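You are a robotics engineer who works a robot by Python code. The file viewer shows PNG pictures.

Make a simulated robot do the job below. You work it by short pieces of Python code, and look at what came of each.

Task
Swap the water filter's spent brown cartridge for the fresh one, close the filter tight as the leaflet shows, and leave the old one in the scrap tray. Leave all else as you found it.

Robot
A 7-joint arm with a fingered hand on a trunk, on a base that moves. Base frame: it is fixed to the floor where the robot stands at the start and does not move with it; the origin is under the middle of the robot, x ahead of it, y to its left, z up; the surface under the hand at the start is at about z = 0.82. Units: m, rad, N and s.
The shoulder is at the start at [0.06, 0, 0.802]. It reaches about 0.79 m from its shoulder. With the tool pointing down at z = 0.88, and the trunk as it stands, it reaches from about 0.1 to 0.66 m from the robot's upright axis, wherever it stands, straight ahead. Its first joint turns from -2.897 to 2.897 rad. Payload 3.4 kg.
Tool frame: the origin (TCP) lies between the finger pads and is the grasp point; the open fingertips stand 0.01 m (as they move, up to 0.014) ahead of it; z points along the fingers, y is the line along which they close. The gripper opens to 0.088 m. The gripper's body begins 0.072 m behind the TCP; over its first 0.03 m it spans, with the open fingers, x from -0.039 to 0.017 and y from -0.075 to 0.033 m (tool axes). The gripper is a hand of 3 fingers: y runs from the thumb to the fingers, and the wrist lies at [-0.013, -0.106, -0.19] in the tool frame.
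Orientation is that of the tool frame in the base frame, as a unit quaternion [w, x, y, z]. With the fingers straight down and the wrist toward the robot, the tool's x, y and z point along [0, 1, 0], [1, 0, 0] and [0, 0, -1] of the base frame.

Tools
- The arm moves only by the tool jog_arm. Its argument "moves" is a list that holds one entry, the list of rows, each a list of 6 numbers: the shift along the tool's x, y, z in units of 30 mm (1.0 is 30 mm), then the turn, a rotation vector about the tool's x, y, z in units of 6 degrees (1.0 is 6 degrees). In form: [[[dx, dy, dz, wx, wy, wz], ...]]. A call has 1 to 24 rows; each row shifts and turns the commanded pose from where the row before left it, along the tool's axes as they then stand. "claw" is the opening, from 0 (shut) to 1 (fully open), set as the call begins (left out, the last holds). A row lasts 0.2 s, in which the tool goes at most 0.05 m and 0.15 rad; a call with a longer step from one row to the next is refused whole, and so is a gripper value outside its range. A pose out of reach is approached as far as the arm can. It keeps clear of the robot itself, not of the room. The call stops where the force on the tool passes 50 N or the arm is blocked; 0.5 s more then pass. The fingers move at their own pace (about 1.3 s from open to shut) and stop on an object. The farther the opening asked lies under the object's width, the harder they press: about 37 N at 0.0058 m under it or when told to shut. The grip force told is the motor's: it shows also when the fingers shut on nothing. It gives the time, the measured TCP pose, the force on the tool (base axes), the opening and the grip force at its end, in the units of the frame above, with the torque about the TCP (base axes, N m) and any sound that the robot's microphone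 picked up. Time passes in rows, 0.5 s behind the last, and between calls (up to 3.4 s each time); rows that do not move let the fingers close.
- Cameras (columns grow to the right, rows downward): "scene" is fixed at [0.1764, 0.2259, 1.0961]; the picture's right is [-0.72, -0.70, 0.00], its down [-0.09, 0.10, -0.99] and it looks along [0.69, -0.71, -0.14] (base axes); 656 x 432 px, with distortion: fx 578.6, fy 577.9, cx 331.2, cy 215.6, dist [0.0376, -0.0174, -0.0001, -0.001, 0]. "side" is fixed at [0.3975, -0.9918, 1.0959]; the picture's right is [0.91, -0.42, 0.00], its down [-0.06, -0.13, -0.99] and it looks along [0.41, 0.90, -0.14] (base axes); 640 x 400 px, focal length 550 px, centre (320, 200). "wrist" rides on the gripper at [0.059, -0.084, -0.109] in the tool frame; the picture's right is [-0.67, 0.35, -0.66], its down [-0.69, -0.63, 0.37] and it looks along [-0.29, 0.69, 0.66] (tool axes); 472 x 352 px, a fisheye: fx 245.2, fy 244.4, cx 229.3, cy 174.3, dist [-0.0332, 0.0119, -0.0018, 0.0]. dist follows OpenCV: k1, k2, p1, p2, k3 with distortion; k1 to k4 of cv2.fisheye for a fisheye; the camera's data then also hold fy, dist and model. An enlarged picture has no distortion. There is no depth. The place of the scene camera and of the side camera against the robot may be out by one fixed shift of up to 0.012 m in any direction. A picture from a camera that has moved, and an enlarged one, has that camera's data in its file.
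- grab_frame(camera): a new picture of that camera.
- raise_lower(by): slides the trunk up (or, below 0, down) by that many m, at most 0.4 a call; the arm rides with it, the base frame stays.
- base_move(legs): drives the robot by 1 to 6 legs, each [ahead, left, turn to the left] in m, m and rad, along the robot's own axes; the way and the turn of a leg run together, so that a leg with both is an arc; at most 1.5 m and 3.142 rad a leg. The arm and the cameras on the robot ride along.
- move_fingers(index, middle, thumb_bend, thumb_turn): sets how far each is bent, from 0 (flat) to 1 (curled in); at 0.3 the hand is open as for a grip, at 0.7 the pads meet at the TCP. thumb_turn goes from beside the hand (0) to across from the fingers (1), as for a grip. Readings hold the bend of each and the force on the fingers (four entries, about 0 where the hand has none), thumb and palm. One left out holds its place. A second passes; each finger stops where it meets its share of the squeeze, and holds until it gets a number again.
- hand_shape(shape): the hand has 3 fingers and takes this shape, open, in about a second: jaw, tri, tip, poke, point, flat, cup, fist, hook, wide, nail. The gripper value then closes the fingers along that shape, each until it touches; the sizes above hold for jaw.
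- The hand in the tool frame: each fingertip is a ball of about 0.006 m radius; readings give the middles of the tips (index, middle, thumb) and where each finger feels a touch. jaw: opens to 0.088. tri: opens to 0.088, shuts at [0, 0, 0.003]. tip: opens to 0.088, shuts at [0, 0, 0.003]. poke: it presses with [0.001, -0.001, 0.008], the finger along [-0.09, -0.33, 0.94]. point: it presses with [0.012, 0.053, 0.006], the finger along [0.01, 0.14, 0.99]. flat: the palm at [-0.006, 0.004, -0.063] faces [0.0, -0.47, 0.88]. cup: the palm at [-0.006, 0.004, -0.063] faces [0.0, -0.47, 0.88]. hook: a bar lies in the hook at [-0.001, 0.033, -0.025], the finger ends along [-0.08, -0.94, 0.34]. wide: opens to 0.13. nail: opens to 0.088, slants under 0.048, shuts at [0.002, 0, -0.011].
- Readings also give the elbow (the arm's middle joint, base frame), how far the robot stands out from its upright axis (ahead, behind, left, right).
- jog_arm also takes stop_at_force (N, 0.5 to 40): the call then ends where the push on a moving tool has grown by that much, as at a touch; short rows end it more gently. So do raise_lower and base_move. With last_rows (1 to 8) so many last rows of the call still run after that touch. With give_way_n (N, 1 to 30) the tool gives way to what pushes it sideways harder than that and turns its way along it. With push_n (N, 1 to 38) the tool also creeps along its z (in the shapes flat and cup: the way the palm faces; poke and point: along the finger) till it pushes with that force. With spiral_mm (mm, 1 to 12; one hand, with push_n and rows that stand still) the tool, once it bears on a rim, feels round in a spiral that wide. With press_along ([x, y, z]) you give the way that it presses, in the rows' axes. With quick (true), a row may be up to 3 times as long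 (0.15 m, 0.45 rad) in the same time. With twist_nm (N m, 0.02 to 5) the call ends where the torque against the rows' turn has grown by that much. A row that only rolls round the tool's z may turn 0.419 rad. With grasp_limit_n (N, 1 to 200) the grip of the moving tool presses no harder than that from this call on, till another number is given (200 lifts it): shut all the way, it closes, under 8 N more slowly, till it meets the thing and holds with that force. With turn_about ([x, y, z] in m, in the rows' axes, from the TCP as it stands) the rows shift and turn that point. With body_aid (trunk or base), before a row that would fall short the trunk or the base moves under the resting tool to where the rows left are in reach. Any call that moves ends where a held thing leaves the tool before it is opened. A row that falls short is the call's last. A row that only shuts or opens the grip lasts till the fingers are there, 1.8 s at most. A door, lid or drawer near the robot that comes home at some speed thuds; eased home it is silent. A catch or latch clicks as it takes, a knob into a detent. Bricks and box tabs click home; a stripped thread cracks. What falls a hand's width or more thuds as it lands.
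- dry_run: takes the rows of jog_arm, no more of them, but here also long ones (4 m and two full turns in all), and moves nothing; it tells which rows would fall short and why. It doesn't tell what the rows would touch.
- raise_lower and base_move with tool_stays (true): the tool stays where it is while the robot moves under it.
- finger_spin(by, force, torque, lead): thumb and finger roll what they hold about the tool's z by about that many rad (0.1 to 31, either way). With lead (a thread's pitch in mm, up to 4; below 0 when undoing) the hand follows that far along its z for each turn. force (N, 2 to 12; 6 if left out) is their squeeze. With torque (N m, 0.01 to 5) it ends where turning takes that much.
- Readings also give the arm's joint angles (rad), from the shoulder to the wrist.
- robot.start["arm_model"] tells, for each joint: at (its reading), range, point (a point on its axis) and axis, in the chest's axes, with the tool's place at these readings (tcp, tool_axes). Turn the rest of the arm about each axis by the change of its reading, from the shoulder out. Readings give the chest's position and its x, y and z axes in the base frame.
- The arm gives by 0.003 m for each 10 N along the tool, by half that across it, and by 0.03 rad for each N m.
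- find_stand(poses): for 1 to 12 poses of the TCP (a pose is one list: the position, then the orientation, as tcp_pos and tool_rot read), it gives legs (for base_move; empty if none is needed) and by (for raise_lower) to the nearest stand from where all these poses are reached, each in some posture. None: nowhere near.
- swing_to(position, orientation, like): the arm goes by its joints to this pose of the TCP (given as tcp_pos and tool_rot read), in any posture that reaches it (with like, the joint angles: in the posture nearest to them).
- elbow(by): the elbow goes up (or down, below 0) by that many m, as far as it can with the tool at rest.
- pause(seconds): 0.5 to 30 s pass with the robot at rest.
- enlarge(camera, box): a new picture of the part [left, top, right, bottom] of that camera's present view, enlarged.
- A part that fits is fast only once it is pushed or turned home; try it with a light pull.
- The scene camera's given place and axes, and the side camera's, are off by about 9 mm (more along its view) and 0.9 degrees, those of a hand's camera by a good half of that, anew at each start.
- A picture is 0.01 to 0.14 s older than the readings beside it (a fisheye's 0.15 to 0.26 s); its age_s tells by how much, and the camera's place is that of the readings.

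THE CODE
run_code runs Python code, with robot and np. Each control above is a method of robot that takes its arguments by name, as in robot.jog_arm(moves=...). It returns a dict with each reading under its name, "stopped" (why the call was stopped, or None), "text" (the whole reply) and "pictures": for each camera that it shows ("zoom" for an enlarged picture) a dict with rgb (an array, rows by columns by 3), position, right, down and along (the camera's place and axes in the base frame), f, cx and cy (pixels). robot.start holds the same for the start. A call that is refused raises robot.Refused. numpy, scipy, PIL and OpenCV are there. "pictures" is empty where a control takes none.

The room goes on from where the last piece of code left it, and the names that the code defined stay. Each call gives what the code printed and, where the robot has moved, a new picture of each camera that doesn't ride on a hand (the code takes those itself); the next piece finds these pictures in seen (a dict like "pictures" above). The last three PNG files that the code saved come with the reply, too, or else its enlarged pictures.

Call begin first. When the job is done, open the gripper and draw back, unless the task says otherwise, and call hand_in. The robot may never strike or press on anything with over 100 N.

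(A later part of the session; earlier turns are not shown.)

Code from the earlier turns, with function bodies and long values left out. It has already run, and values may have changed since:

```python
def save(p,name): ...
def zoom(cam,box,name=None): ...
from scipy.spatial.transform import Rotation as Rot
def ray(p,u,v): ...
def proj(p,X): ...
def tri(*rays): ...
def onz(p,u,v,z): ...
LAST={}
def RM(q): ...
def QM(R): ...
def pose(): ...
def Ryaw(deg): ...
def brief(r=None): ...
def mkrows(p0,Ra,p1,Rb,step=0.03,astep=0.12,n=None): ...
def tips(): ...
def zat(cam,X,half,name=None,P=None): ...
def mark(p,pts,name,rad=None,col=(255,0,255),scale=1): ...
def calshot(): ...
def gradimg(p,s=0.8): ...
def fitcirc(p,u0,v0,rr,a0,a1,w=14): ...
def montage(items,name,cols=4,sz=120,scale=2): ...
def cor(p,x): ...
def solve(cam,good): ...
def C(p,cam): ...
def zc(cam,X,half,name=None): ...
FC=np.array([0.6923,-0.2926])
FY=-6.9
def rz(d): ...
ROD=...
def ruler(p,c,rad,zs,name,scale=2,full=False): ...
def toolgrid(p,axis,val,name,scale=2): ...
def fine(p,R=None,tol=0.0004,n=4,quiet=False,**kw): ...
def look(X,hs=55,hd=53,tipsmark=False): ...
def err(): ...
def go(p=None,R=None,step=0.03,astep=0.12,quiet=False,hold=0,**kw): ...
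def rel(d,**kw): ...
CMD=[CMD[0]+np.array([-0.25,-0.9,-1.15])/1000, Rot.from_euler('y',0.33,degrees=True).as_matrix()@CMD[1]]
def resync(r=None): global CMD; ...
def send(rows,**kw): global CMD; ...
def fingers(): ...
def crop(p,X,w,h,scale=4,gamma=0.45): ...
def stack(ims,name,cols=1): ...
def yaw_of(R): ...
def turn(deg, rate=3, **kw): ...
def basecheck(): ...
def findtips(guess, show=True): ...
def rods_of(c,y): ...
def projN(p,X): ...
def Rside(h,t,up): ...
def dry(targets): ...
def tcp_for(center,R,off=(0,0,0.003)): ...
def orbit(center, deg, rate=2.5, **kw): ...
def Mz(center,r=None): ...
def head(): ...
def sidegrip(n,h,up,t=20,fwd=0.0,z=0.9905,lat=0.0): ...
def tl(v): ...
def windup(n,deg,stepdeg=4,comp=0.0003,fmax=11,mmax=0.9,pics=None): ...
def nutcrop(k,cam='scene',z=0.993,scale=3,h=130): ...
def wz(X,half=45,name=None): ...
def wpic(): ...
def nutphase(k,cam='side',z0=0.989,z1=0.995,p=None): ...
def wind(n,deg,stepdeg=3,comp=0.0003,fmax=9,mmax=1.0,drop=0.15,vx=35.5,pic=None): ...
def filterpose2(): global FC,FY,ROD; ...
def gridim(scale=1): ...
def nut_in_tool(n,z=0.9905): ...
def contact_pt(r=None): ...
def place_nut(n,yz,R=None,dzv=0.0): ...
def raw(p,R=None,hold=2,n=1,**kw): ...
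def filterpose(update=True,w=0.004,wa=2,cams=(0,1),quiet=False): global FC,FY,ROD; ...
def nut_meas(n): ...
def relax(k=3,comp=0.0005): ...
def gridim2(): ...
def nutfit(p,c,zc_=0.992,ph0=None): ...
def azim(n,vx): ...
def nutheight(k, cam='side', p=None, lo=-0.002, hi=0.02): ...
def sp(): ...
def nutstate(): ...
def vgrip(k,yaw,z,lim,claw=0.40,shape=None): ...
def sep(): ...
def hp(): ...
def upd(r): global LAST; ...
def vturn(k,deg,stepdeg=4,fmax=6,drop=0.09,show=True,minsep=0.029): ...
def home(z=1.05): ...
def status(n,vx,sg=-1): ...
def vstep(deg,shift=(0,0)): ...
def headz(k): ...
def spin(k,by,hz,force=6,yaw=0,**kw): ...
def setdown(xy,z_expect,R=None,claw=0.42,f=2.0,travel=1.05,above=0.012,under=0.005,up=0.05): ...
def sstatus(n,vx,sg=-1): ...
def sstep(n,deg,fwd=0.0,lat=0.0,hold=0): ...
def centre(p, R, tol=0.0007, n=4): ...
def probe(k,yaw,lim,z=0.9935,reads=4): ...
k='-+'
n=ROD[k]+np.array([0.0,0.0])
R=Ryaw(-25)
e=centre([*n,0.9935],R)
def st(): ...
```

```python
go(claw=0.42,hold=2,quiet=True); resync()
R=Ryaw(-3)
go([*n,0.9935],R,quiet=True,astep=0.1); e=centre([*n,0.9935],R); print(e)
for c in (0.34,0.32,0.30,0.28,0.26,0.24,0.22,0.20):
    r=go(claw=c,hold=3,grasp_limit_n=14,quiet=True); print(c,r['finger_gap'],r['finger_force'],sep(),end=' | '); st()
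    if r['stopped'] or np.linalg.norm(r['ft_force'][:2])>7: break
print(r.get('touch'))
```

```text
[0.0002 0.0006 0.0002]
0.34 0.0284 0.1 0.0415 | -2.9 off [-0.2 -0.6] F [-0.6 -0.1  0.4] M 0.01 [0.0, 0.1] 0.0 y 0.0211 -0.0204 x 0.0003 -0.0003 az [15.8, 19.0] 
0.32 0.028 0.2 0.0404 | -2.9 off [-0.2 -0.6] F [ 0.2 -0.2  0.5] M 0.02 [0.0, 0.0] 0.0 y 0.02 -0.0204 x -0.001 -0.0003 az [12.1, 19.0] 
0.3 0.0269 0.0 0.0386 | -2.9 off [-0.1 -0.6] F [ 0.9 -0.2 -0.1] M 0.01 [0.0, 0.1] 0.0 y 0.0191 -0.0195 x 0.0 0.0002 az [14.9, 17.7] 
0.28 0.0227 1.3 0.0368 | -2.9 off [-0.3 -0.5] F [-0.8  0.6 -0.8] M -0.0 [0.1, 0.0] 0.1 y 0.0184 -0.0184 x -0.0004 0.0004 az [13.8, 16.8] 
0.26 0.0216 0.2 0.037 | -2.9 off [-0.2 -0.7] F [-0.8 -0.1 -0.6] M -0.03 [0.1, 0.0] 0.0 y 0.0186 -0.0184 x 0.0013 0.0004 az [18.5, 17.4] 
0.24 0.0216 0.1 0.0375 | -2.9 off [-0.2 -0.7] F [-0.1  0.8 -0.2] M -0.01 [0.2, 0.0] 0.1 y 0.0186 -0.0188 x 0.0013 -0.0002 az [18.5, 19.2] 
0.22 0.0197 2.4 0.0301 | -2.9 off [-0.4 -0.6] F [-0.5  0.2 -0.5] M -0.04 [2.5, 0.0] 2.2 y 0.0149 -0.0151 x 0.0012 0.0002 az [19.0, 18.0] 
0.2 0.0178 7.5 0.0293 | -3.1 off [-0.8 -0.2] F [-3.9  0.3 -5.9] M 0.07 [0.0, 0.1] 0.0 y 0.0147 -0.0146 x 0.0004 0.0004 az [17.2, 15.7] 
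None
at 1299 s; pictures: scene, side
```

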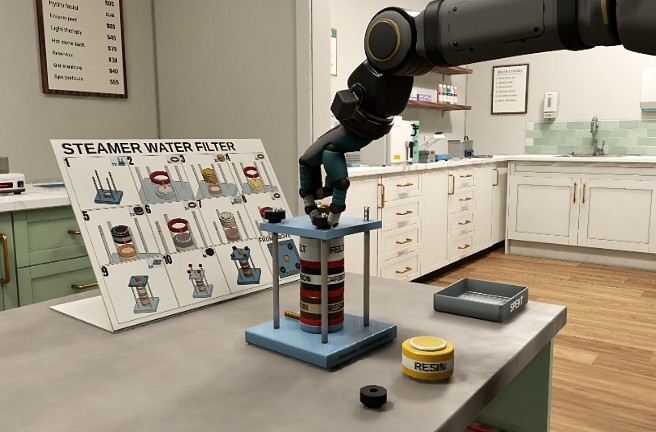

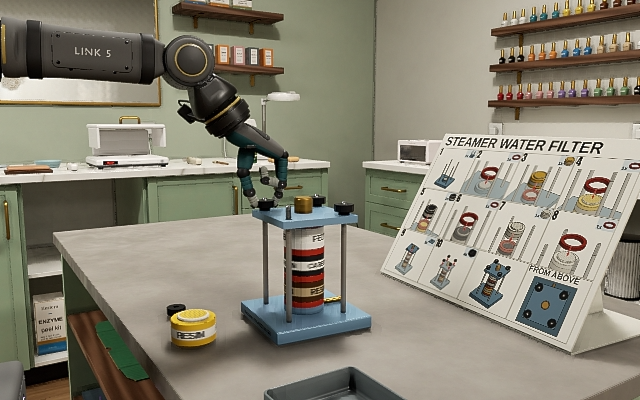

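```python
for i in range(12):
    r=vstep(5); st(); print('      ph',nutphase(k,'side')[0],nutphase(k,'scene')[0], 'mean',r.get('mean force'))
    if r['stopped'] or np.linalg.norm(r['ft_force'][:2])>9 or np.linalg.norm(pose()[0][:2]-n)>0.005: break
A,B=look([*n,0.99],55,53,True)
```

```text
1.8 off [-0.4 -0.5] F [-0.6  0.8 -2.2] M -0.05 [2.5, 0.0] 1.3 y 0.0149 -0.0146 x -0.0003 0.0004 az [18.3, 21.5] 
      ph 17.0 16.0 mean None
6.7 off [-0.3 -1. ] F [-5.9 -0.4 -4.7] M 0.25 [3.2, 0.0] 2.5 y 0.0149 -0.0138 x -0.0003 0.0007 az [21.4, 27.1] 
      ph 16.5 16.5 mean None
11.9 off [-1.5 -3.1] F [-6.  -0.8 -5.3] M 0.19 [2.9, 0.1] 1.7 y 0.0142 -0.0153 x -0.0001 0.0021 az [18.4, 33.4] 
      ph 16.5 16.0 mean None
16.8 off [ 0.5 -2. ] F [-6.4 -1.  -3.8] M 0.21 [2.2, 0.0] 1.4 y 0.015 -0.0153 x 0.0002 0.0021 az [29.4, 0.0] 
      ph 22.0 20.5 mean None
21.9 off [-0.5 -1.5] F [-4.7 -1.3 -6.5] M 0.14 [3.1, 0.0] 3.1 y 0.0153 -0.0146 x -0.0009 0.0015 az [33.1, 4.2] 
      ph 34.0 31.0 mean None
26.8 off [-0.5 -0.7] F [-2.6 -1.5 -4.9] M 0.01 [0.1, 0.0] 0.0 y 0.0153 -0.0151 x 0.0005 -0.0005 az [10.9, 13.4] 
      ph 7.5 5.0 mean None
31.6 off [-0.6 -1. ] F [-1.4  0.7 -2.4] M -0.02 [0.1, 0.1] 0.0 y 0.0135 -0.0136 x 0.0006 0.0007 az [15.5, 14.4] 
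      ph 13.0 10.0 mean None
36.9 off [-0.1 -1.7] F [-3.2 -0.5 -7. ] M 0.06 [4.3, 0.0] 3.0 y 0.0151 -0.0136 x 0.0 0.0007 az [15.2, 22.7] 
      ph 16.0 15.0 mean None
41.8 off [ 0.1 -0.1] F [-0.7  0.2 -2.1] M 0.05 [2.2, 0.1] 2.6 y 0.0135 -0.0154 x -0.0001 -0.0006 az [24.4, 28.0] 
      ph 24.0 17.0 mean None
46.7 off [ 0.1 -0.4] F [ 0.3  0.9 -0.1] M 0.02 [2.2, 0.0] 2.0 y 0.0147 -0.0145 x 0.001 0.0001 az [32.8, 31.2] 
      ph 16.0 17.0 mean None
51.9 off [ 0.  -0.6] F [-1.2  0.8 -1.8] M 0.03 [3.8, 0.0] 2.4 y 0.0147 -0.0149 x 0.001 0.0016 az [2.1, 30.8] 
      ph 19.5 18.0 mean None
56.9 off [-0.8  0.4] F [ 0.5 -0.1 -0.6] M 0.04 [1.8, 0.1] 2.8 y 0.0147 -0.0155 x 0.001 0.0017 az [11.8, 30.9] 
      ph 16.0 18.5 mean None
at 1310 s; pictures: scene, side, a.png, b.png
```

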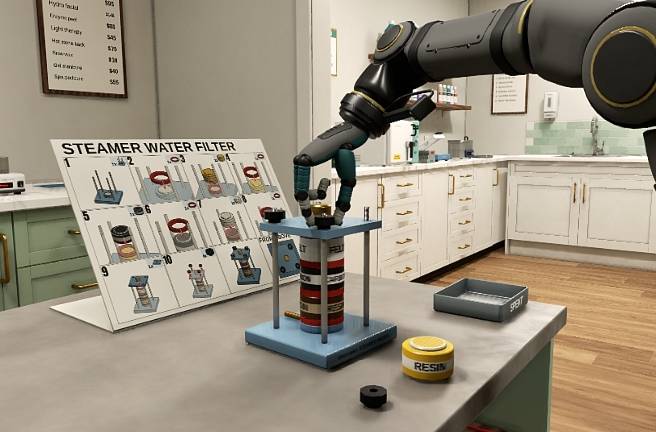

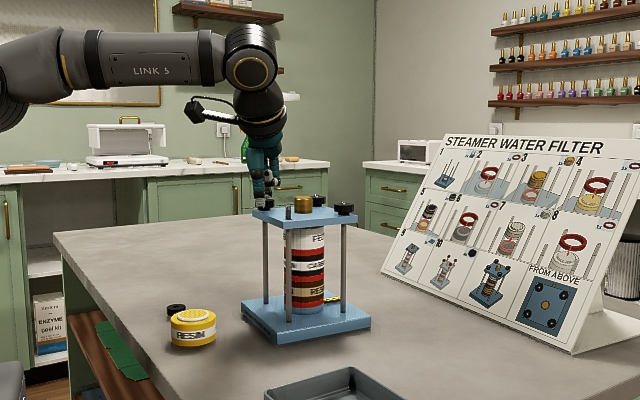

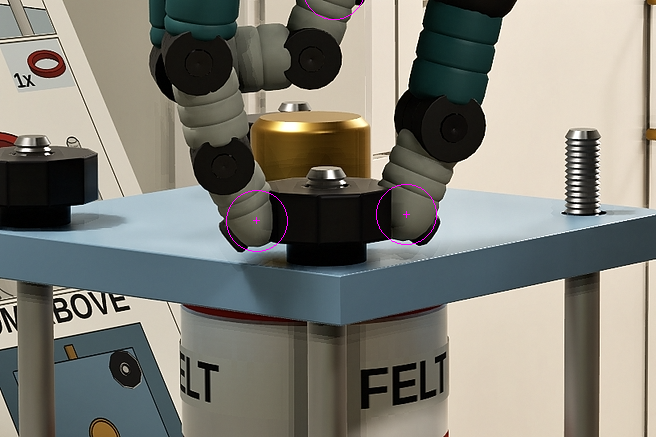

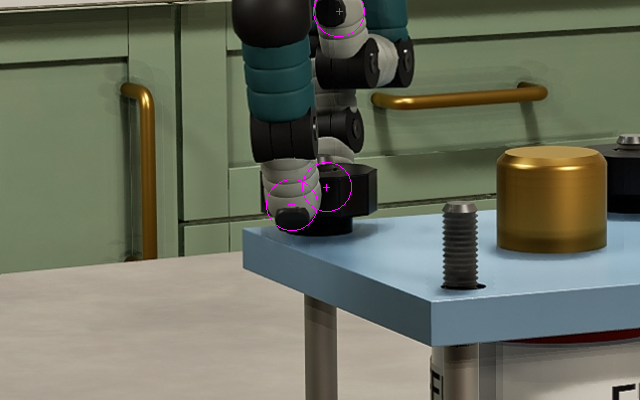

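```python
go(claw=0.42,hold=2,quiet=True); resync()
go(CMD[0]+[0,0,0.02],step=0.01,quiet=True); go([*n,1.014],Ryaw(0),quiet=True,astep=0.12)
filterpose(); n=ROD[k]; print(nutphase(k,'side'),nutphase(k,'scene'),nutheight(k))
centre([*n,1.012],Ryaw(0))
r=spin(k,-6.5,0.991); print(r['ft_force'],pose()[0]-[*n,0.991])
go(claw=0.42,hold=2,quiet=True); go(CMD[0]+[0,0,0.02],step=0.01,quiet=True)
print(nutheight(k))
A,B=look([*n,0.99],55,53,True)
```

```text
filter [ 0.696  -0.2871] 2.65 score 84.85 shift mm [-0.04  0.25]
(np.float64(20.0), np.float64(2.51)) (np.float64(19.0), np.float64(3.02)) [(0.9858, 0.996), (0.9859, 0.996)]
   !! ['fingers rolled: -6.562', 'strokes: 12']
[0.4, 0.4, -0.3] [-0.0005  0.0001  0.001 ]
[(0.9859, 0.9961), (0.986, 0.9961)]
at 1348 s; pictures: scene, side, a.png, b.png
```

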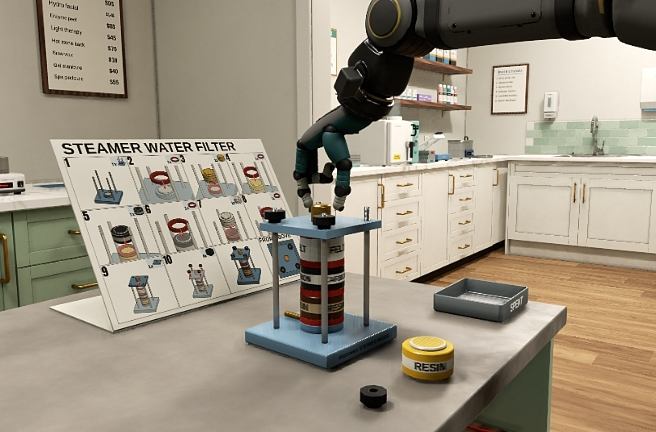

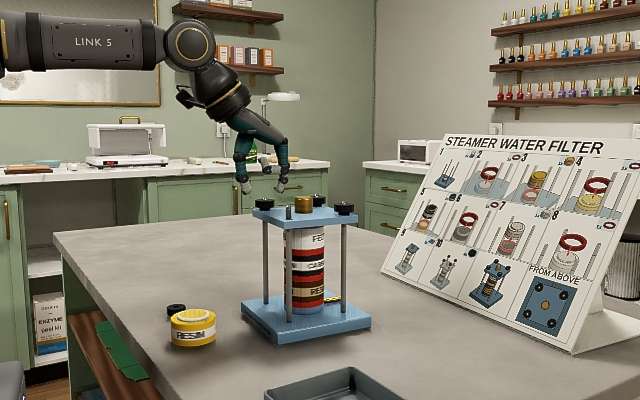

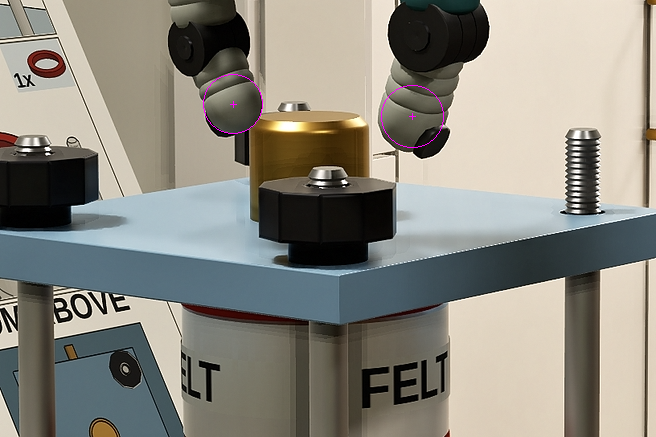

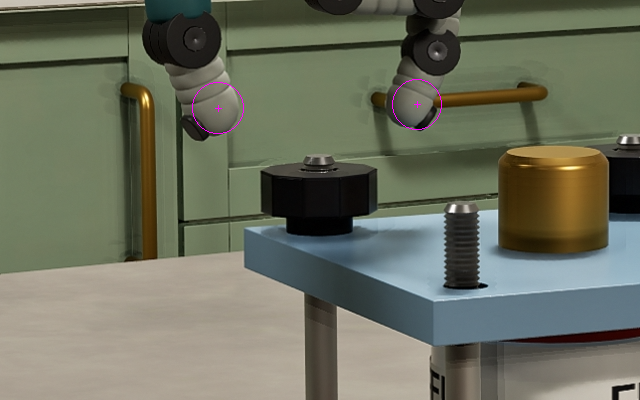

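```python
print(nutphase(k,'side'),nutphase(k,'scene'))
R=Ryaw(-40)
go([*n,1.012],R,quiet=True); centre([*n,1.012],R); go([*n,0.9935],R,quiet=True,step=0.005); e=centre([*n,0.9935],R)
r=go(claw=0.0,hold=3,grasp_limit_n=7,quiet=True); st()
for i in range(12):
    r=vstep(6); st(); print('      ph',nutphase(k,'side')[0],nutphase(k,'scene')[0])
    if r['stopped'] or np.linalg.norm(r['ft_force'][:2])>9 or np.linalg.norm(pose()[0][:2]-n)>0.005: break
A,B=look([*n,0.99],55,53,True)
```

```text
(np.float64(20.0), np.float64(2.68)) (np.float64(20.5), np.float64(3.01))
-40.2 off [-0.  -2.1] F [-1.   2.4 -0.5] M -0.06 [0.0, 0.1] 0.0 y 0.0141 -0.0154 x 0.0003 -0.0008 az [10.3, 25.2] 
-34.2 off [-0.  -2.2] F [-5.4  1.  -7. ] M 0.13 [8.6, 0.0] 6.1 y 0.0139 -0.0154 x 0.0009 -0.0008 az [17.7, 31.9] 
      ph 33.5 0.0
-28.2 off [ 0.1 -2.4] F [-5.2  0.5 -6.9] M 0.04 [8.4, 0.1] 6.4 y 0.0139 -0.0154 x 0.0009 -0.0008 az [22.7, 2.8] 
      ph 3.0 7.5
-22.2 off [ 0.4 -2. ] F [-3.   2.3 -2.5] M -0.0 [0.1, 0.1] 0.0 y 0.0139 -0.0154 x 0.0009 -0.0008 az [30.1, 7.4] 
      ph 11.0 13.5
-16.2 off [ 1.4 -1.8] F [-3.7  3.5 -4.7] M 0.05 [9.5, 0.0] 6.7 y 0.013 -0.0153 x 0.0 -0.0008 az [34.1, 12.5] 
      ph 16.5 16.5
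-10.1 off [ 1.2 -1.7] F [-4.9  3.  -5.9] M 0.07 [9.5, 0.0] 6.8 y 0.013 -0.0152 x 0.0 -0.0004 az [3.6, 17.2] 
      ph 21.5 2.0
-4.1 off [ 1.3 -1.4] F [-4.2  2.  -2. ] M -0.03 [0.0, 0.0] 0.1 y 0.013 -0.0147 x 0.0 -0.0006 az [10.2, 23.6] 
      ph 28.5 28.5
1.9 off [ 1.2 -1.4] F [-6.1  1.4 -3.3] M 0.07 [8.8, 0.1] 7.3 y 0.013 -0.0147 x 0.0 -0.0006 az [15.6, 30.0] 
      ph 34.0 34.5
7.9 off [ 1.4 -1.4] F [-3.7  1.4 -4.7] M 0.06 [8.5, 0.0] 7.3 y 0.013 -0.0147 x 0.0 -0.0006 az [21.0, 0.5] 
      ph 4.0 4.5
14.0 off [ 0.7 -1.5] F [-4.2  2.  -3.3] M 0.01 [8.5, 0.0] 7.1 y 0.013 -0.0147 x 0.0 -0.0006 az [26.6, 6.1] 
      ph 10.0 10.5
20.0 off [1.3 0.5] F [-0.8  1.2 -1.2] M 0.03 [8.5, 0.0] 7.7 y 0.0127 -0.0156 x 0.0006 0.0 az [6.2, 3.3] 
      ph 10.5 11.0
25.8 off [ 0.1 -0.5] F [-5.3  2.8 -4.9] M 0.04 [9.4, 0.0] 6.9 y 0.0131 -0.0156 x 0.0011 0.0 az [12.2, 11.0] 
      ph 20.5 21.0
31.8 off [-0. -0.] F [-5.1  1.4 -4.1] M 0.02 [0.0, 0.0] 0.0 y 0.0131 -0.0153 x 0.0011 -0.0012 az [20.2, 19.8] 
      ph 26.0 28.5
at 1373 s; pictures: scene, side, a.png, b.png
```

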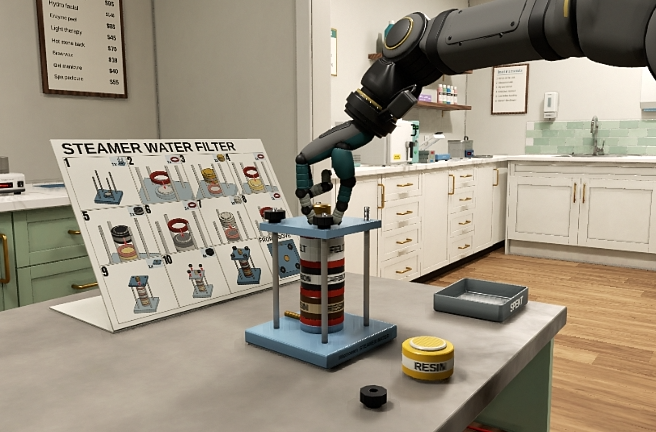

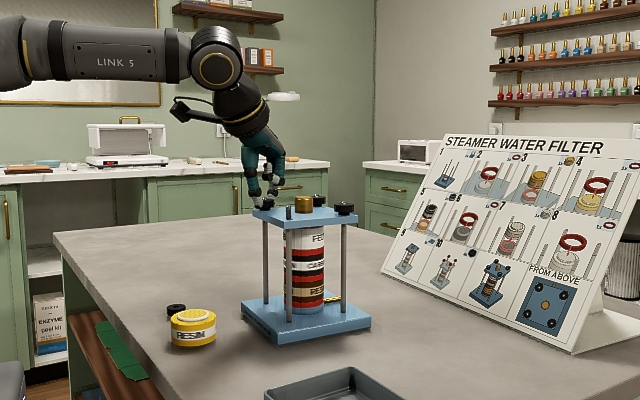

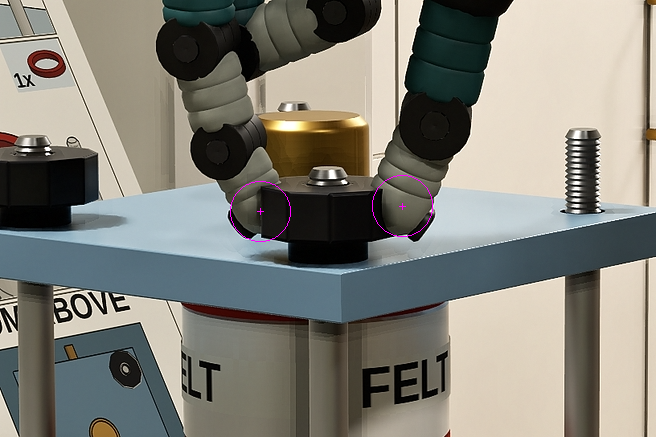

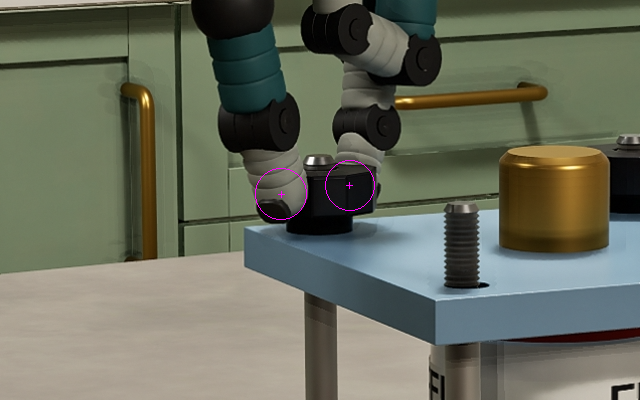

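```python
def wstroke(k,y0,y1,hz,lim=7,astep=0.12,claw=0.42,show=True,**kw):
    n=ROD[k]; z=hz+0.0025
    go(claw=claw,hold=1,quiet=True); resync()
    go([*n,z],Ryaw(y0),quiet=True,astep=0.14); centre([*n,z],Ryaw(y0),tol=0.0012,n=2)
    r=go(claw=0.0,hold=2,grasp_limit_n=lim,quiet=True)
    if show: st()
    r=go(CMD[0],Ryaw(y1),astep=astep,quiet=True,**kw)
    if show: st()
    return r
def peek(k):
    go(claw=0.42,hold=1,quiet=True); resync(); go([*CMD[0][:2],1.02],quiet=True,step=0.01); h=nutheight(k); print(k,'height',h); return h
print(LAST["joints allow a turn about the tool's z of"],LAST['joint angles'])
r=go(CMD[0],Ryaw(70),astep=0.1,quiet=True); st(); print(LAST["joints allow a turn about the tool's z of"],LAST['joint angles'],LAST['elbow'])
wstroke(k,-50,70,0.9915); print(LAST['joint angles'],LAST['elbow'])
peek(k)
A,B=look([*n,0.99],55,53,True)
```

```text
[2.443, -1.047] [-0.199, 0.124, -0.405, 1.477, 0.541, 1.1, -0.887]
70.2 off [0.6 0.1] F [-2.5  1.4 -2.3] M -0.03 [0.0, 0.1] 0.0 y 0.012 -0.0156 x 0.0001 0.0001 az [15.9, 19.2] 
[2.967, -0.524] [-0.054, 0.428, -0.424, 1.093, 0.822, 1.625, -1.503] [0.3366, -0.2628, 1.1265]
-49.8 off [ 0.6 -0. ] F [ 0.2 -0.4 -0.7] M -0.05 [7.4, 0.0] 7.4 y 0.0152 -0.0157 x 0.0006 -0.0004 az [9.4, 5.8] 
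69.7 off [ 0.7 -1.4] F [-0.3 -0.9  0. ] M -0.03 [5.7, 0.0] 6.3 y 0.0137 -0.0149 x -0.0002 0.0 az [11.3, 21.2] 
[-0.065, 0.421, -0.435, 1.105, 0.819, 1.614, -1.504] [0.3344, -0.2577, 1.1254]
-+ height [(0.9863, 0.9971), (0.9869, 0.997)]
at 1391 s; pictures: scene, side, a.png, b.png
```

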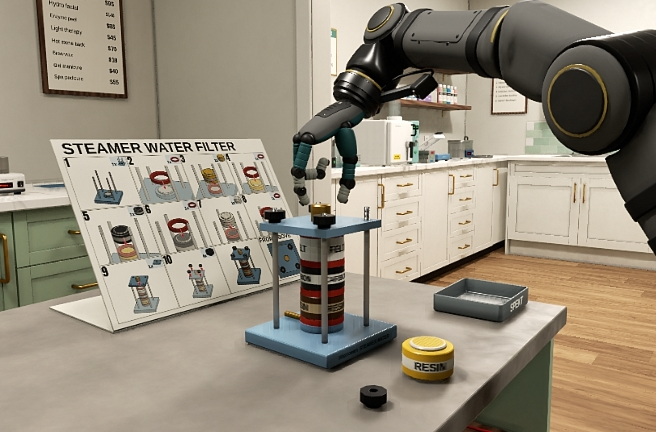

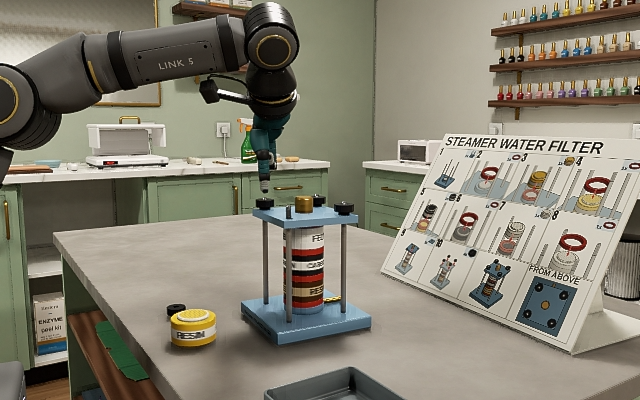

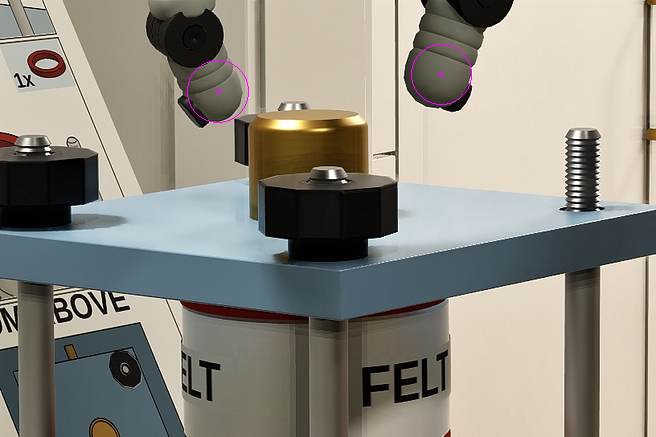

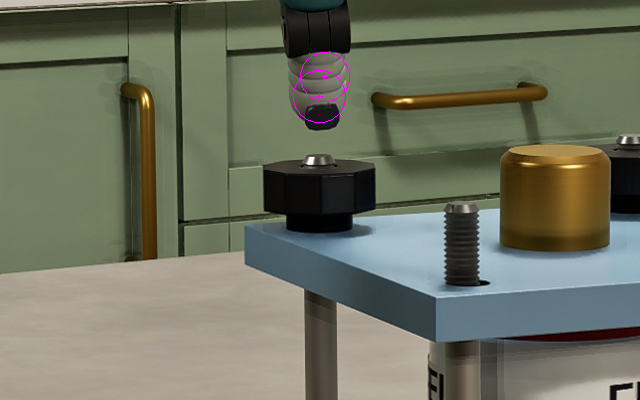

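```python
go([*n,1.02],Ryaw(0),quiet=True,astep=0.14); upd(robot.elbow(by=0.1)); resync(); centre([*n,1.015],Ryaw(0))
hz=0.992
for i in range(2):
    r=spin(k,-6.5,hz); h=peek(k); hz=np.mean(h[1])
A,B=look([*n,0.99],55,53,True)
```

```text
!! ['out of reach, approached as far as the arm can: row 1']
   !! ['fingers rolled: -0.855', 'strokes: 2', 'stopped: it turns too hard, or the strokes slip, at about 0.14 N m']
-+ height [(0.9863, 0.997), (0.9868, 0.9969)]
   !! ['fingers rolled: -1.414', 'strokes: 2', 'stopped: it turns too hard, or the strokes slip, at about 0.18 N m']
-+ height [(0.9869, 0.9971), (0.9873, 0.9973)]
at 1426 s; pictures: scene, side, a.png, b.png
```

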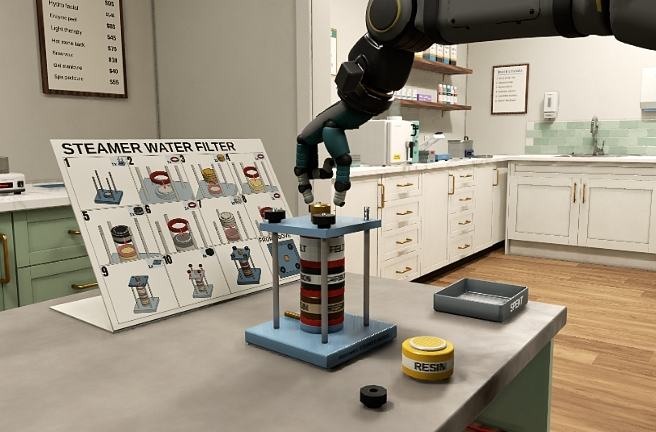

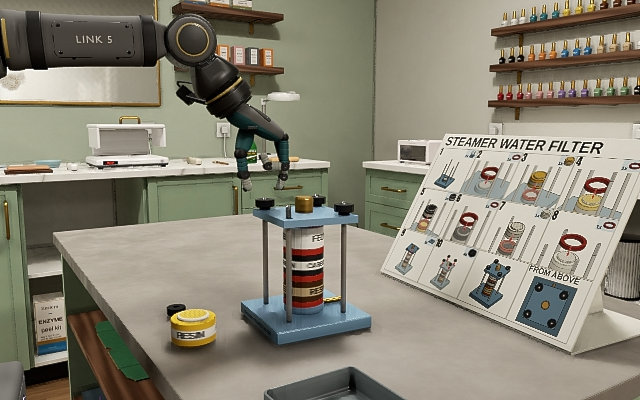

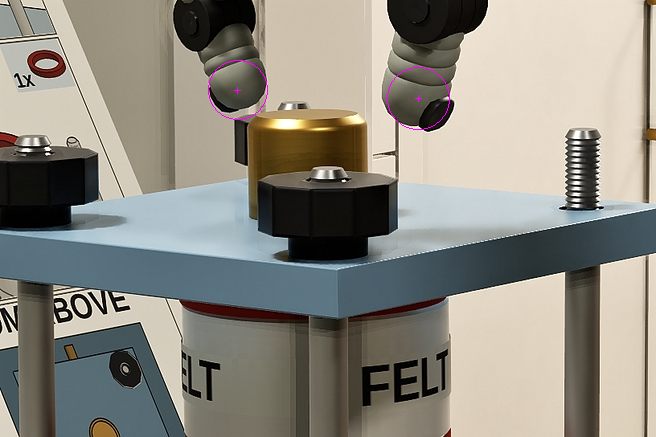

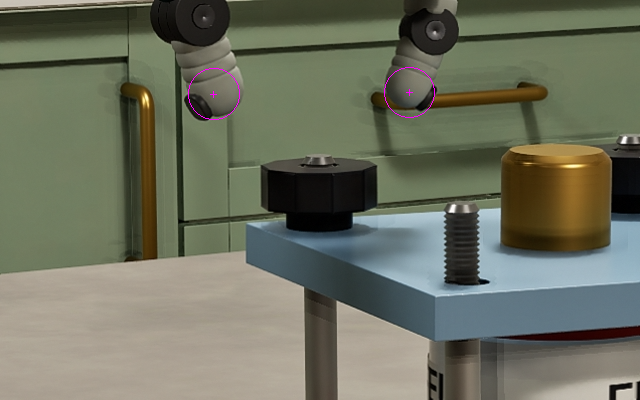

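```python
def approach(k,yaw,hz):
    n=ROD[k]; R=Ryaw(yaw); z=hz+0.0025
    if np.linalg.norm(CMD[0][:2]-n)>0.01:
        go([*CMD[0][:2],1.03],step=0.015,quiet=True,claw=0.42); go([*n,1.03],R,quiet=True)
    go([*n,z+0.018],R,quiet=True,claw=0.42,step=0.01); centre([*n,z+0.018],R,n=2)
    r=go([*n,z],R,stop_at_force=4,step=0.005,quiet=True)
    if r['stopped']: print('STOP',r['stopped']); return False
    e=centre([*n,z],R,n=3); print(k,'err',(e*1000).round(1),'elbow',LAST['elbow']); return True
k='+-'; n=ROD[k]
print(nutphase(k,'side'))
if approach(k,-35,0.991):
    r=go(claw=0.0,hold=3,grasp_limit_n=7,quiet=True); st(); print(LAST["joints allow a turn about the tool's z of"])
    for i in range(14):
        r=vstep(5); st(); print('      ph',nutphase(k,'side')[0])
        if r['stopped'] or np.linalg.norm(r['ft_force'][:2])>10 or np.linalg.norm(pose()[0][:2]-n)>0.005: break
A,B=look([*n,0.99],55,53,True)
```

```text
(np.float64(8.5), np.float64(3.0))
+- err [-0.2  0.9  0.5] elbow [0.3474, -0.2216, 1.1189]
-35.2 off [-0.8 -0.1] F [-1.4  1.2 -0.9] M -0.04 [8.3, 0.0] 6.4 y 0.0147 -0.0125 x 0.0013 0.0007 az [23.2, 19.7] 
[0.524, -1.396]
-30.6 off [-1.5 -0.9] F [-6.1 -1.5 -6.6] M 0.23 [7.4, 0.0] 6.6 y 0.0151 -0.0128 x -0.0002 0.0024 az [17.7, 21.5] 
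      ph 8.5
-25.8 off [-1.4 -0.7] F [-8.1 -3.4 -6.2] M 0.33 [0.1, 0.0] 0.1 y 0.0151 -0.0128 x -0.0002 0.0024 az [23.7, 25.0] 
      ph 9.0
-20.6 off [-0.9 -1. ] F [-4.8 -1.  -2.6] M 0.15 [11.0, 0.0] 8.5 y 0.0151 -0.0132 x -0.0002 0.0033 az [29.0, 26.5] 
      ph 9.5
-15.8 off [-1.1 -1.3] F [-4.2  0.2 -1.1] M 0.23 [21.7, 0.0] 9.2 y 0.0131 -0.0128 x 0.0 0.0038 az [32.4, 30.3] 
      ph 9.0
-10.9 off [-1.8 -2.6] F [-6.5 -2.3 -2.1] M 0.24 [23.5, 0.0] 9.3 y 0.0131 -0.0129 x 0.0 0.0053 az [30.8, 35.1] 
      ph 9.5
-5.3 off [0.8 1. ] F [-1.6 -0.  -1.2] M 0.08 [7.7, 0.0] 8.2 y 0.0151 -0.0124 x 0.0002 0.004 az [18.8, 26.9] 
      ph 9.5
-0.4 off [-0.1  1.2] F [-0.6  1.2 -1.4] M 0.1 [7.7, 0.0] 8.3 y 0.0151 -0.0124 x 0.0002 0.0055 az [24.4, 27.0] 
      ph 9.5
4.5 off [-0.   0.7] F [-1.9  0.7 -1.6] M 0.15 [10.3, 0.0] 9.1 y 0.0151 -0.0113 x 0.0002 0.0066 az [27.4, 27.1] 
      ph 9.5
9.7 off [-0.2  2.3] F [3.1 0.7 0.5] M 0.08 [5.6, 0.0] 8.5 y 0.0137 -0.0105 x -0.0005 0.0055 az [0.6, 28.2] 
      ph 9.0
14.7 off [-0.6  3.5] F [ 3.8 -0.2  0.5] M 0.09 [5.9, 0.0] 9.4 y 0.0137 -0.0105 x -0.0005 0.0055 az [10.5, 28.7] 
      ph 9.5
19.8 off [-0.9  3.8] F [5.5 0.7 0.9] M 0.11 [6.0, 0.1] 10.0 y 0.0137 -0.0105 x -0.0005 0.0055 az [16.8, 32.3] 
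      ph 9.5
24.9 off [-0.8  5. ] F [7.4 1.1 1.3] M -0.02 [7.3, 0.0] 8.3 y 0.0123 -0.01 x 0.0002 0.0062 az [28.9, 28.3] 
      ph 9.5
at 1449 s; pictures: scene, side, a.png, b.png
```

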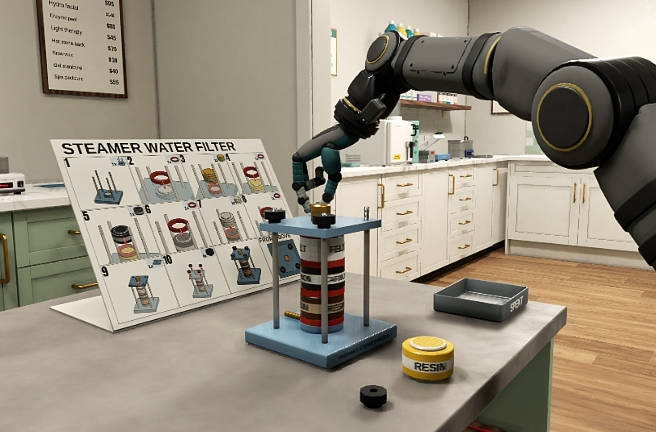

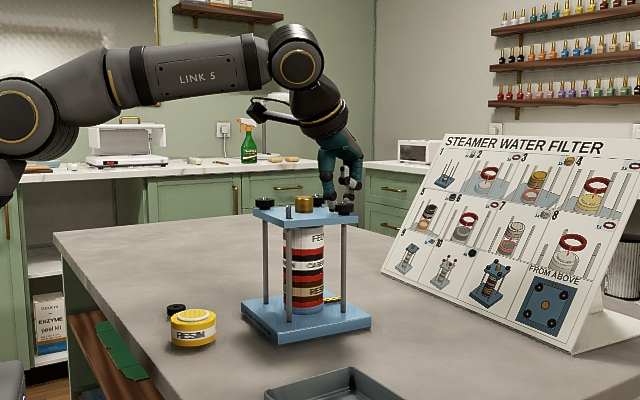

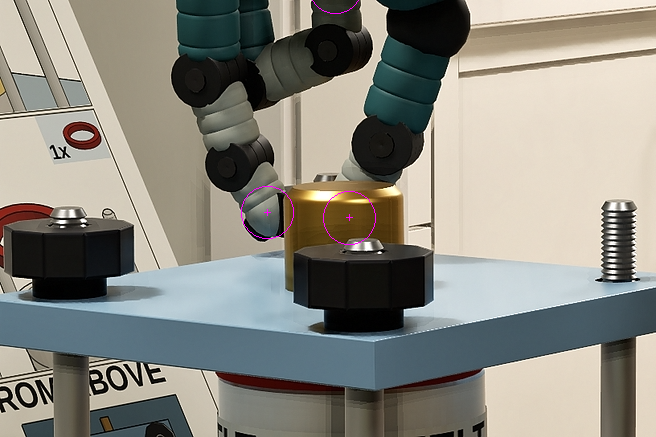

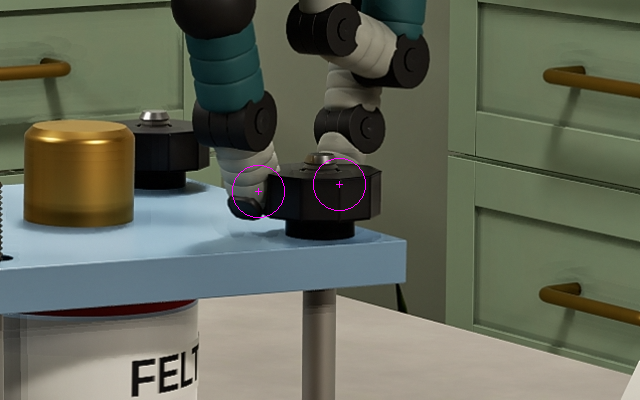

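```python
def st():
    r=LAST; print(round(yaw_of(pose()[1]),1),'off',((pose()[0][:2]-n)*1000).round(1),'F',tl(r['ft_force']),'M',round(-Mz(n),2),r['finger_force'],r['finger forces'][:2],r['finger forces'][4],'y',r['fingertips'][0][1],r['fingertips'][2][1],'x',r['fingertips'][0][0],r['fingertips'][2][0],'az',azim(n,VX),r['stopped'] or '',end=' ')
def windv(k,steps,deg=5,cam='side',omax=0.004):
    for i in range(steps):
        r=vstep(deg); st(); print('ph',nutphase(k,cam)[0])
        if r['stopped'] or np.linalg.norm(r['ft_force'][:2])>11 or np.linalg.norm(pose()[0][:2]-n)>omax: break
def regrip(k,yaw,hz,claw,lim,pre=None):
    go(claw=0.42,hold=2,quiet=True); resync(); n=ROD[k]; R=Ryaw(yaw); z=hz+0.0025
    go([*n,z],R,quiet=True,astep=0.12); e=centre([*n,z],R,n=3)
    if pre: go(claw=pre,hold=2,quiet=True,grasp_limit_n=lim)
    r=go(claw=claw,hold=3,grasp_limit_n=lim,quiet=True); st(); print()
VX=9.5
go(claw=0.42,hold=2,quiet=True); resync(); filterpose(); n=ROD[k]
regrip(k,-45,0.991,0.20,14,pre=0.26)
windv(k,14)
```

```text
filter [ 0.6961 -0.2873] 2.86 score 84.69 shift mm [ 0.05 -0.18]
-45.0 off [ 0.2 -1.1] F [-0.   2.1 -0.1] M -0.07 14.3 [14.7, 0.0] 12.5 y 0.0161 -0.0181 x 0.0009 0.0003 az [18.4, 18.7]  
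-40.1 off [-0.1 -1.6] F [ 1.1  2.1 -0.2] M 0.06 13.9 [13.9, 0.1] 12.0 y 0.0162 -0.0183 x -0.0002 0.001 az [17.4, 23.4]  ph 8.5
-35.3 off [-1.4 -3.1] F [-1.2  1.7  0.6] M 0.05 13.5 [13.9, 0.1] 12.3 y 0.0162 -0.0181 x -0.0002 0.0019 az [15.2, 31.9]  ph 8.5
-30.4 off [-1.5 -3.2] F [-2.7  0.8  0.1] M 0.13 13.7 [13.9, 0.0] 12.9 y 0.0162 -0.017 x -0.0002 0.003 az [19.3, 33.9]  ph 8.5
-25.3 off [-1.5 -3.2] F [-1.5  1.   0. ] M 0.22 13.8 [14.6, 0.1] 13.3 y 0.0162 -0.017 x -0.0002 0.0043 az [24.1, 34.7]  ph 8.5
-20.2 off [0.5 1.4] F [ 3.8  2.  -0.2] M 0.14 13.6 [12.7, 0.1] 13.6 y 0.0164 -0.0166 x 0.0014 0.002 az [16.2, 30.5]  ph 9.0
-15.4 off [0.4 1.9] F [ 3.6  2.8 -0.1] M 0.19 14.2 [14.1, 0.1] 14.9 y 0.0164 -0.0166 x 0.0014 0.002 az [22.6, 33.8]  ph 8.5
-10.7 off [0.7 2.1] F [ 5.   1.6 -0.3] M 0.26 14.1 [13.1, 0.1] 15.2 y 0.0164 -0.0171 x 0.0014 0.0034 az [28.0, 33.4]  ph 8.5
-5.3 off [-0.2  5.1] F [9.9 1.3 0.6] M 0.13 14.0 [11.6, 0.0] 14.0 y 0.0136 -0.0167 x 0.0025 0.0021 az [15.6, 34.8]  ph 8.5
at 1466 s; pictures: scene, side, 1677_zoom.png, 1679_zoom.png, 1681_zoom.png
```

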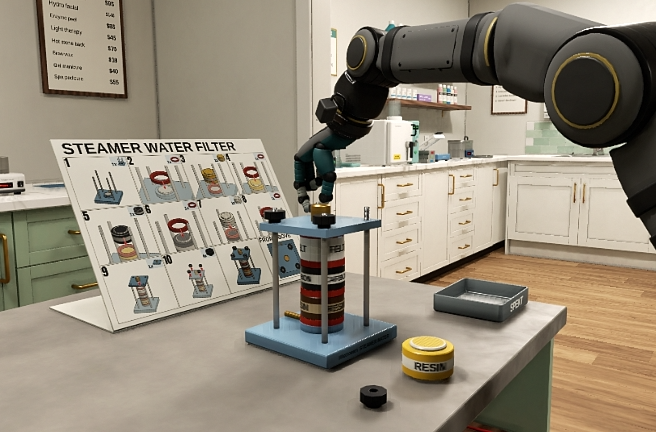

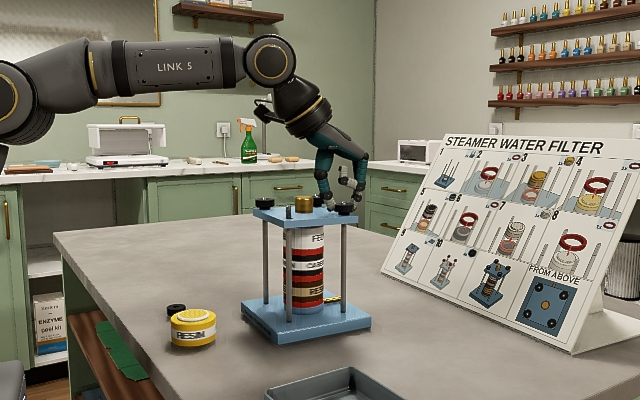

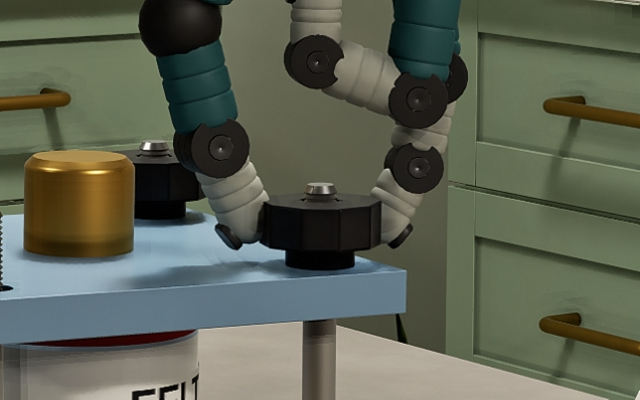

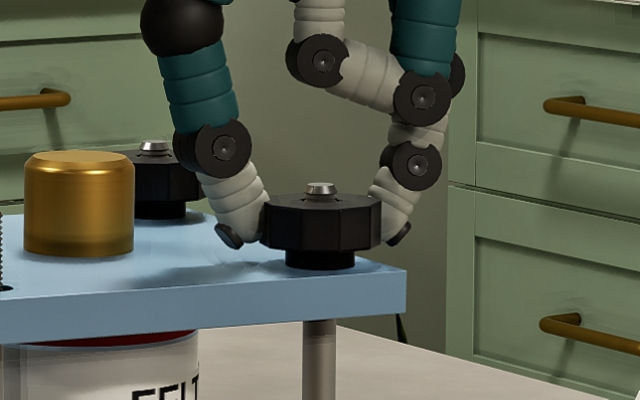

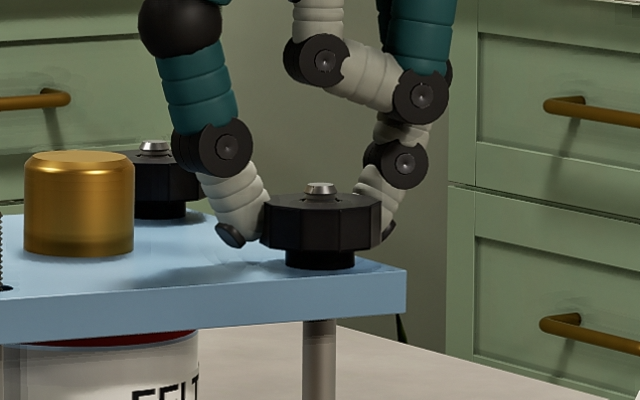

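```python
go(claw=0.42,hold=2,quiet=True); resync(); go(CMD[0]+[0,0,0.03],quiet=True,step=0.01)
filterpose(); k='-+'; n=ROD[k]; hz=0.9923
approach(k,-50,hz)
for j in range(3):
    wstroke(k,-50,70,hz+0.00055*j+0.0003,lim=9); print()
h=peek(k)
A,B=look([*FC,0.985],70,66)
```

```text
filter [ 0.6961 -0.2873] 2.86 score 84.86 shift mm [-0.01  0.  ]
-+ err [-0.4  0.4  0.2] elbow [0.2694, -0.2205, 1.152]
-50.1 off [-0.6 -0.1] F [ 0.3 -0.3 -0.5] M 0.01 8.5 [8.3, 0.1] 8.3 y 0.0189 -0.0166 x -0.0005 0.0012 az [9.1, 10.2]  70.1 off [-3.4 -0.3] F [ 5.  -3.6 -1.1] M 0.11 9.3 [6.3, 0.1] 10.7 y 0.017 -0.0166 x 0.0009 0.0004 az [3.1, 13.5]  
-49.8 off [-0.1 -0.4] F [ 1.1 -0.5  0.2] M -0.04 3.8 [3.8, 0.0] 4.3 y 0.0183 -0.0179 x 0.0007 0.0 az [13.8, 13.9]  69.6 off [-0.3 -1. ] F [ 3.2 -0.1 -0.9] M 0.02 8.8 [8.2, 0.0] 8.3 y 0.0165 -0.0179 x 0.0 0.0 az [24.1, 24.1]  
-50.1 off [-0.5  1.4] F [-0.7  1.4  0.4] M 0.03 9.1 [8.3, 0.0] 7.5 y 0.0187 -0.0175 x 0.0007 0.0 az [16.3, 10.9]  70.0 off [-0.1  1.4] F [-3.7 -1.2 -1.1] M 0.04 8.7 [8.1, 0.0] 9.3 y 0.0177 -0.0185 x -0.0006 0.0 az [24.6, 22.3]  
-+ height [(0.9883, 0.9986), (0.988, 0.9983)]
at 1517 s; pictures: scene, side, a.png, b.png
```

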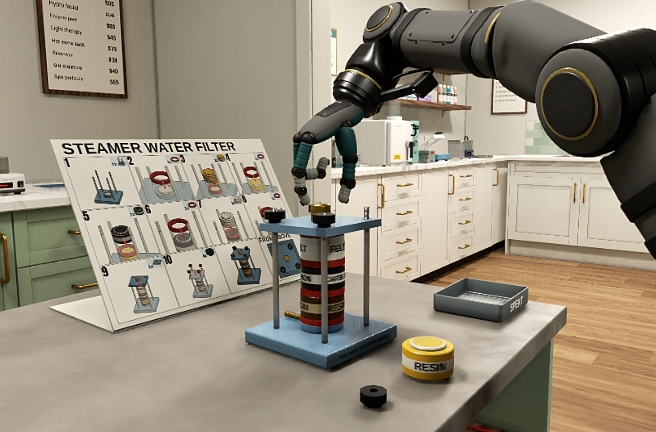

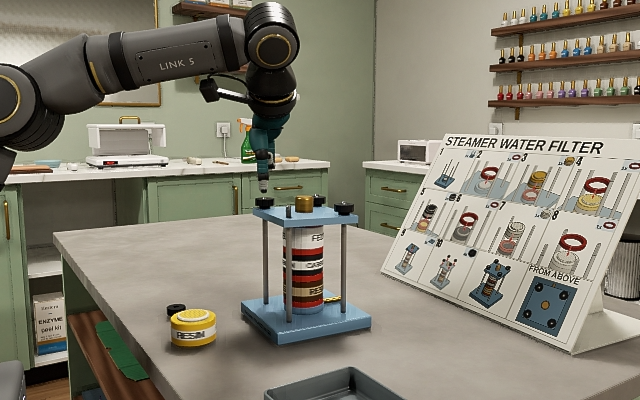

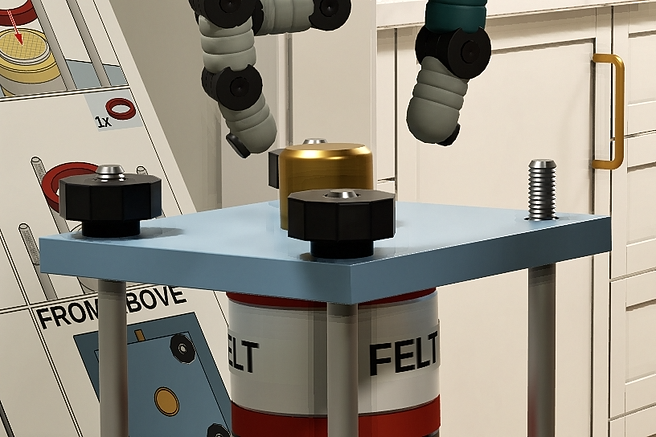

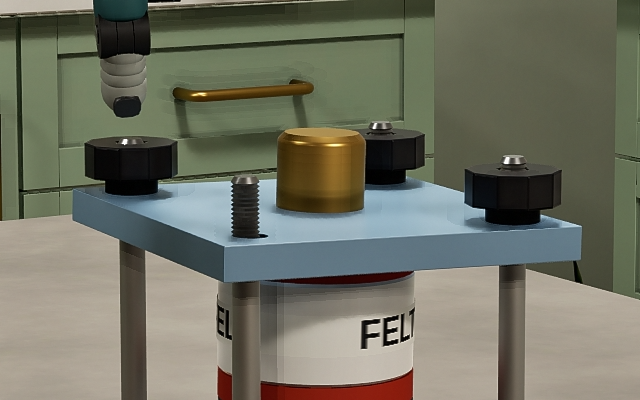

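```python
for nm,a,b in (('-+',(352,265),(73,190)),('--',(611,216),(224,249))):
    try: print(nm,tri([(A,*a),(B,*b)]))
    except Exception as e: print(e)
k='+-'; n=ROD[k]; VX=8.5
approach(k,-45,0.991)
r=go(claw=0.0,hold=3,grasp_limit_n=10,quiet=True); st(); print()
windv(k,5)
```

```text
unsupported operand type(s) for *: 'dict' and 'dict'
unsupported operand type(s) for *: 'dict' and 'dict'
+- err [ 0.3  0.5 -0.3] elbow [0.3661, -0.191, 1.097]
-45.2 off [-0.5 -0.4] F [-0.2 -0.1 -0.4] M -0.03 10.4 [8.3, 0.0] 9.4 y 0.0172 -0.0174 x 0.0007 -0.0006 az [18.5, 22.3]  
-40.4 off [-0.3 -0.7] F [-1.7 -1.6 -0. ] M -0.01 10.1 [7.6, 0.1] 9.7 y 0.0169 -0.0183 x 0.0001 0.0011 az [21.0, 22.0]  ph 8.5
-35.4 off [-0.6 -0.7] F [-2.9 -0.1 -0.3] M 0.04 10.3 [8.6, 0.1] 9.1 y 0.0169 -0.0167 x 0.0001 0.0019 az [25.3, 24.8]  ph 8.5
-30.7 off [ 0.4 -0.8] F [-1.5 -0.2  1.1] M 0.12 10.4 [9.1, 0.1] 9.6 y 0.0169 -0.0169 x 0.0001 0.0023 az [31.6, 26.4]  ph 8.5
-25.8 off [ 0.6 -0.7] F [-1.1 -2.7  0.4] M 0.19 9.8 [10.0, 0.0] 10.6 y 0.0169 -0.0165 x 0.0001 0.0031 az [0.8, 27.8]  ph 8.5
-20.2 off [1.4 2.7] F [ 3.4 -1.4 -0.5] M 0.12 10.2 [7.3, 0.0] 11.2 y 0.0174 -0.0167 x 0.0012 0.001 az [20.7, 29.4]  ph 8.5
at 1535 s; pictures: scene, side, 1754_zoom.png, 1756_zoom.png, 1758_zoom.png
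```

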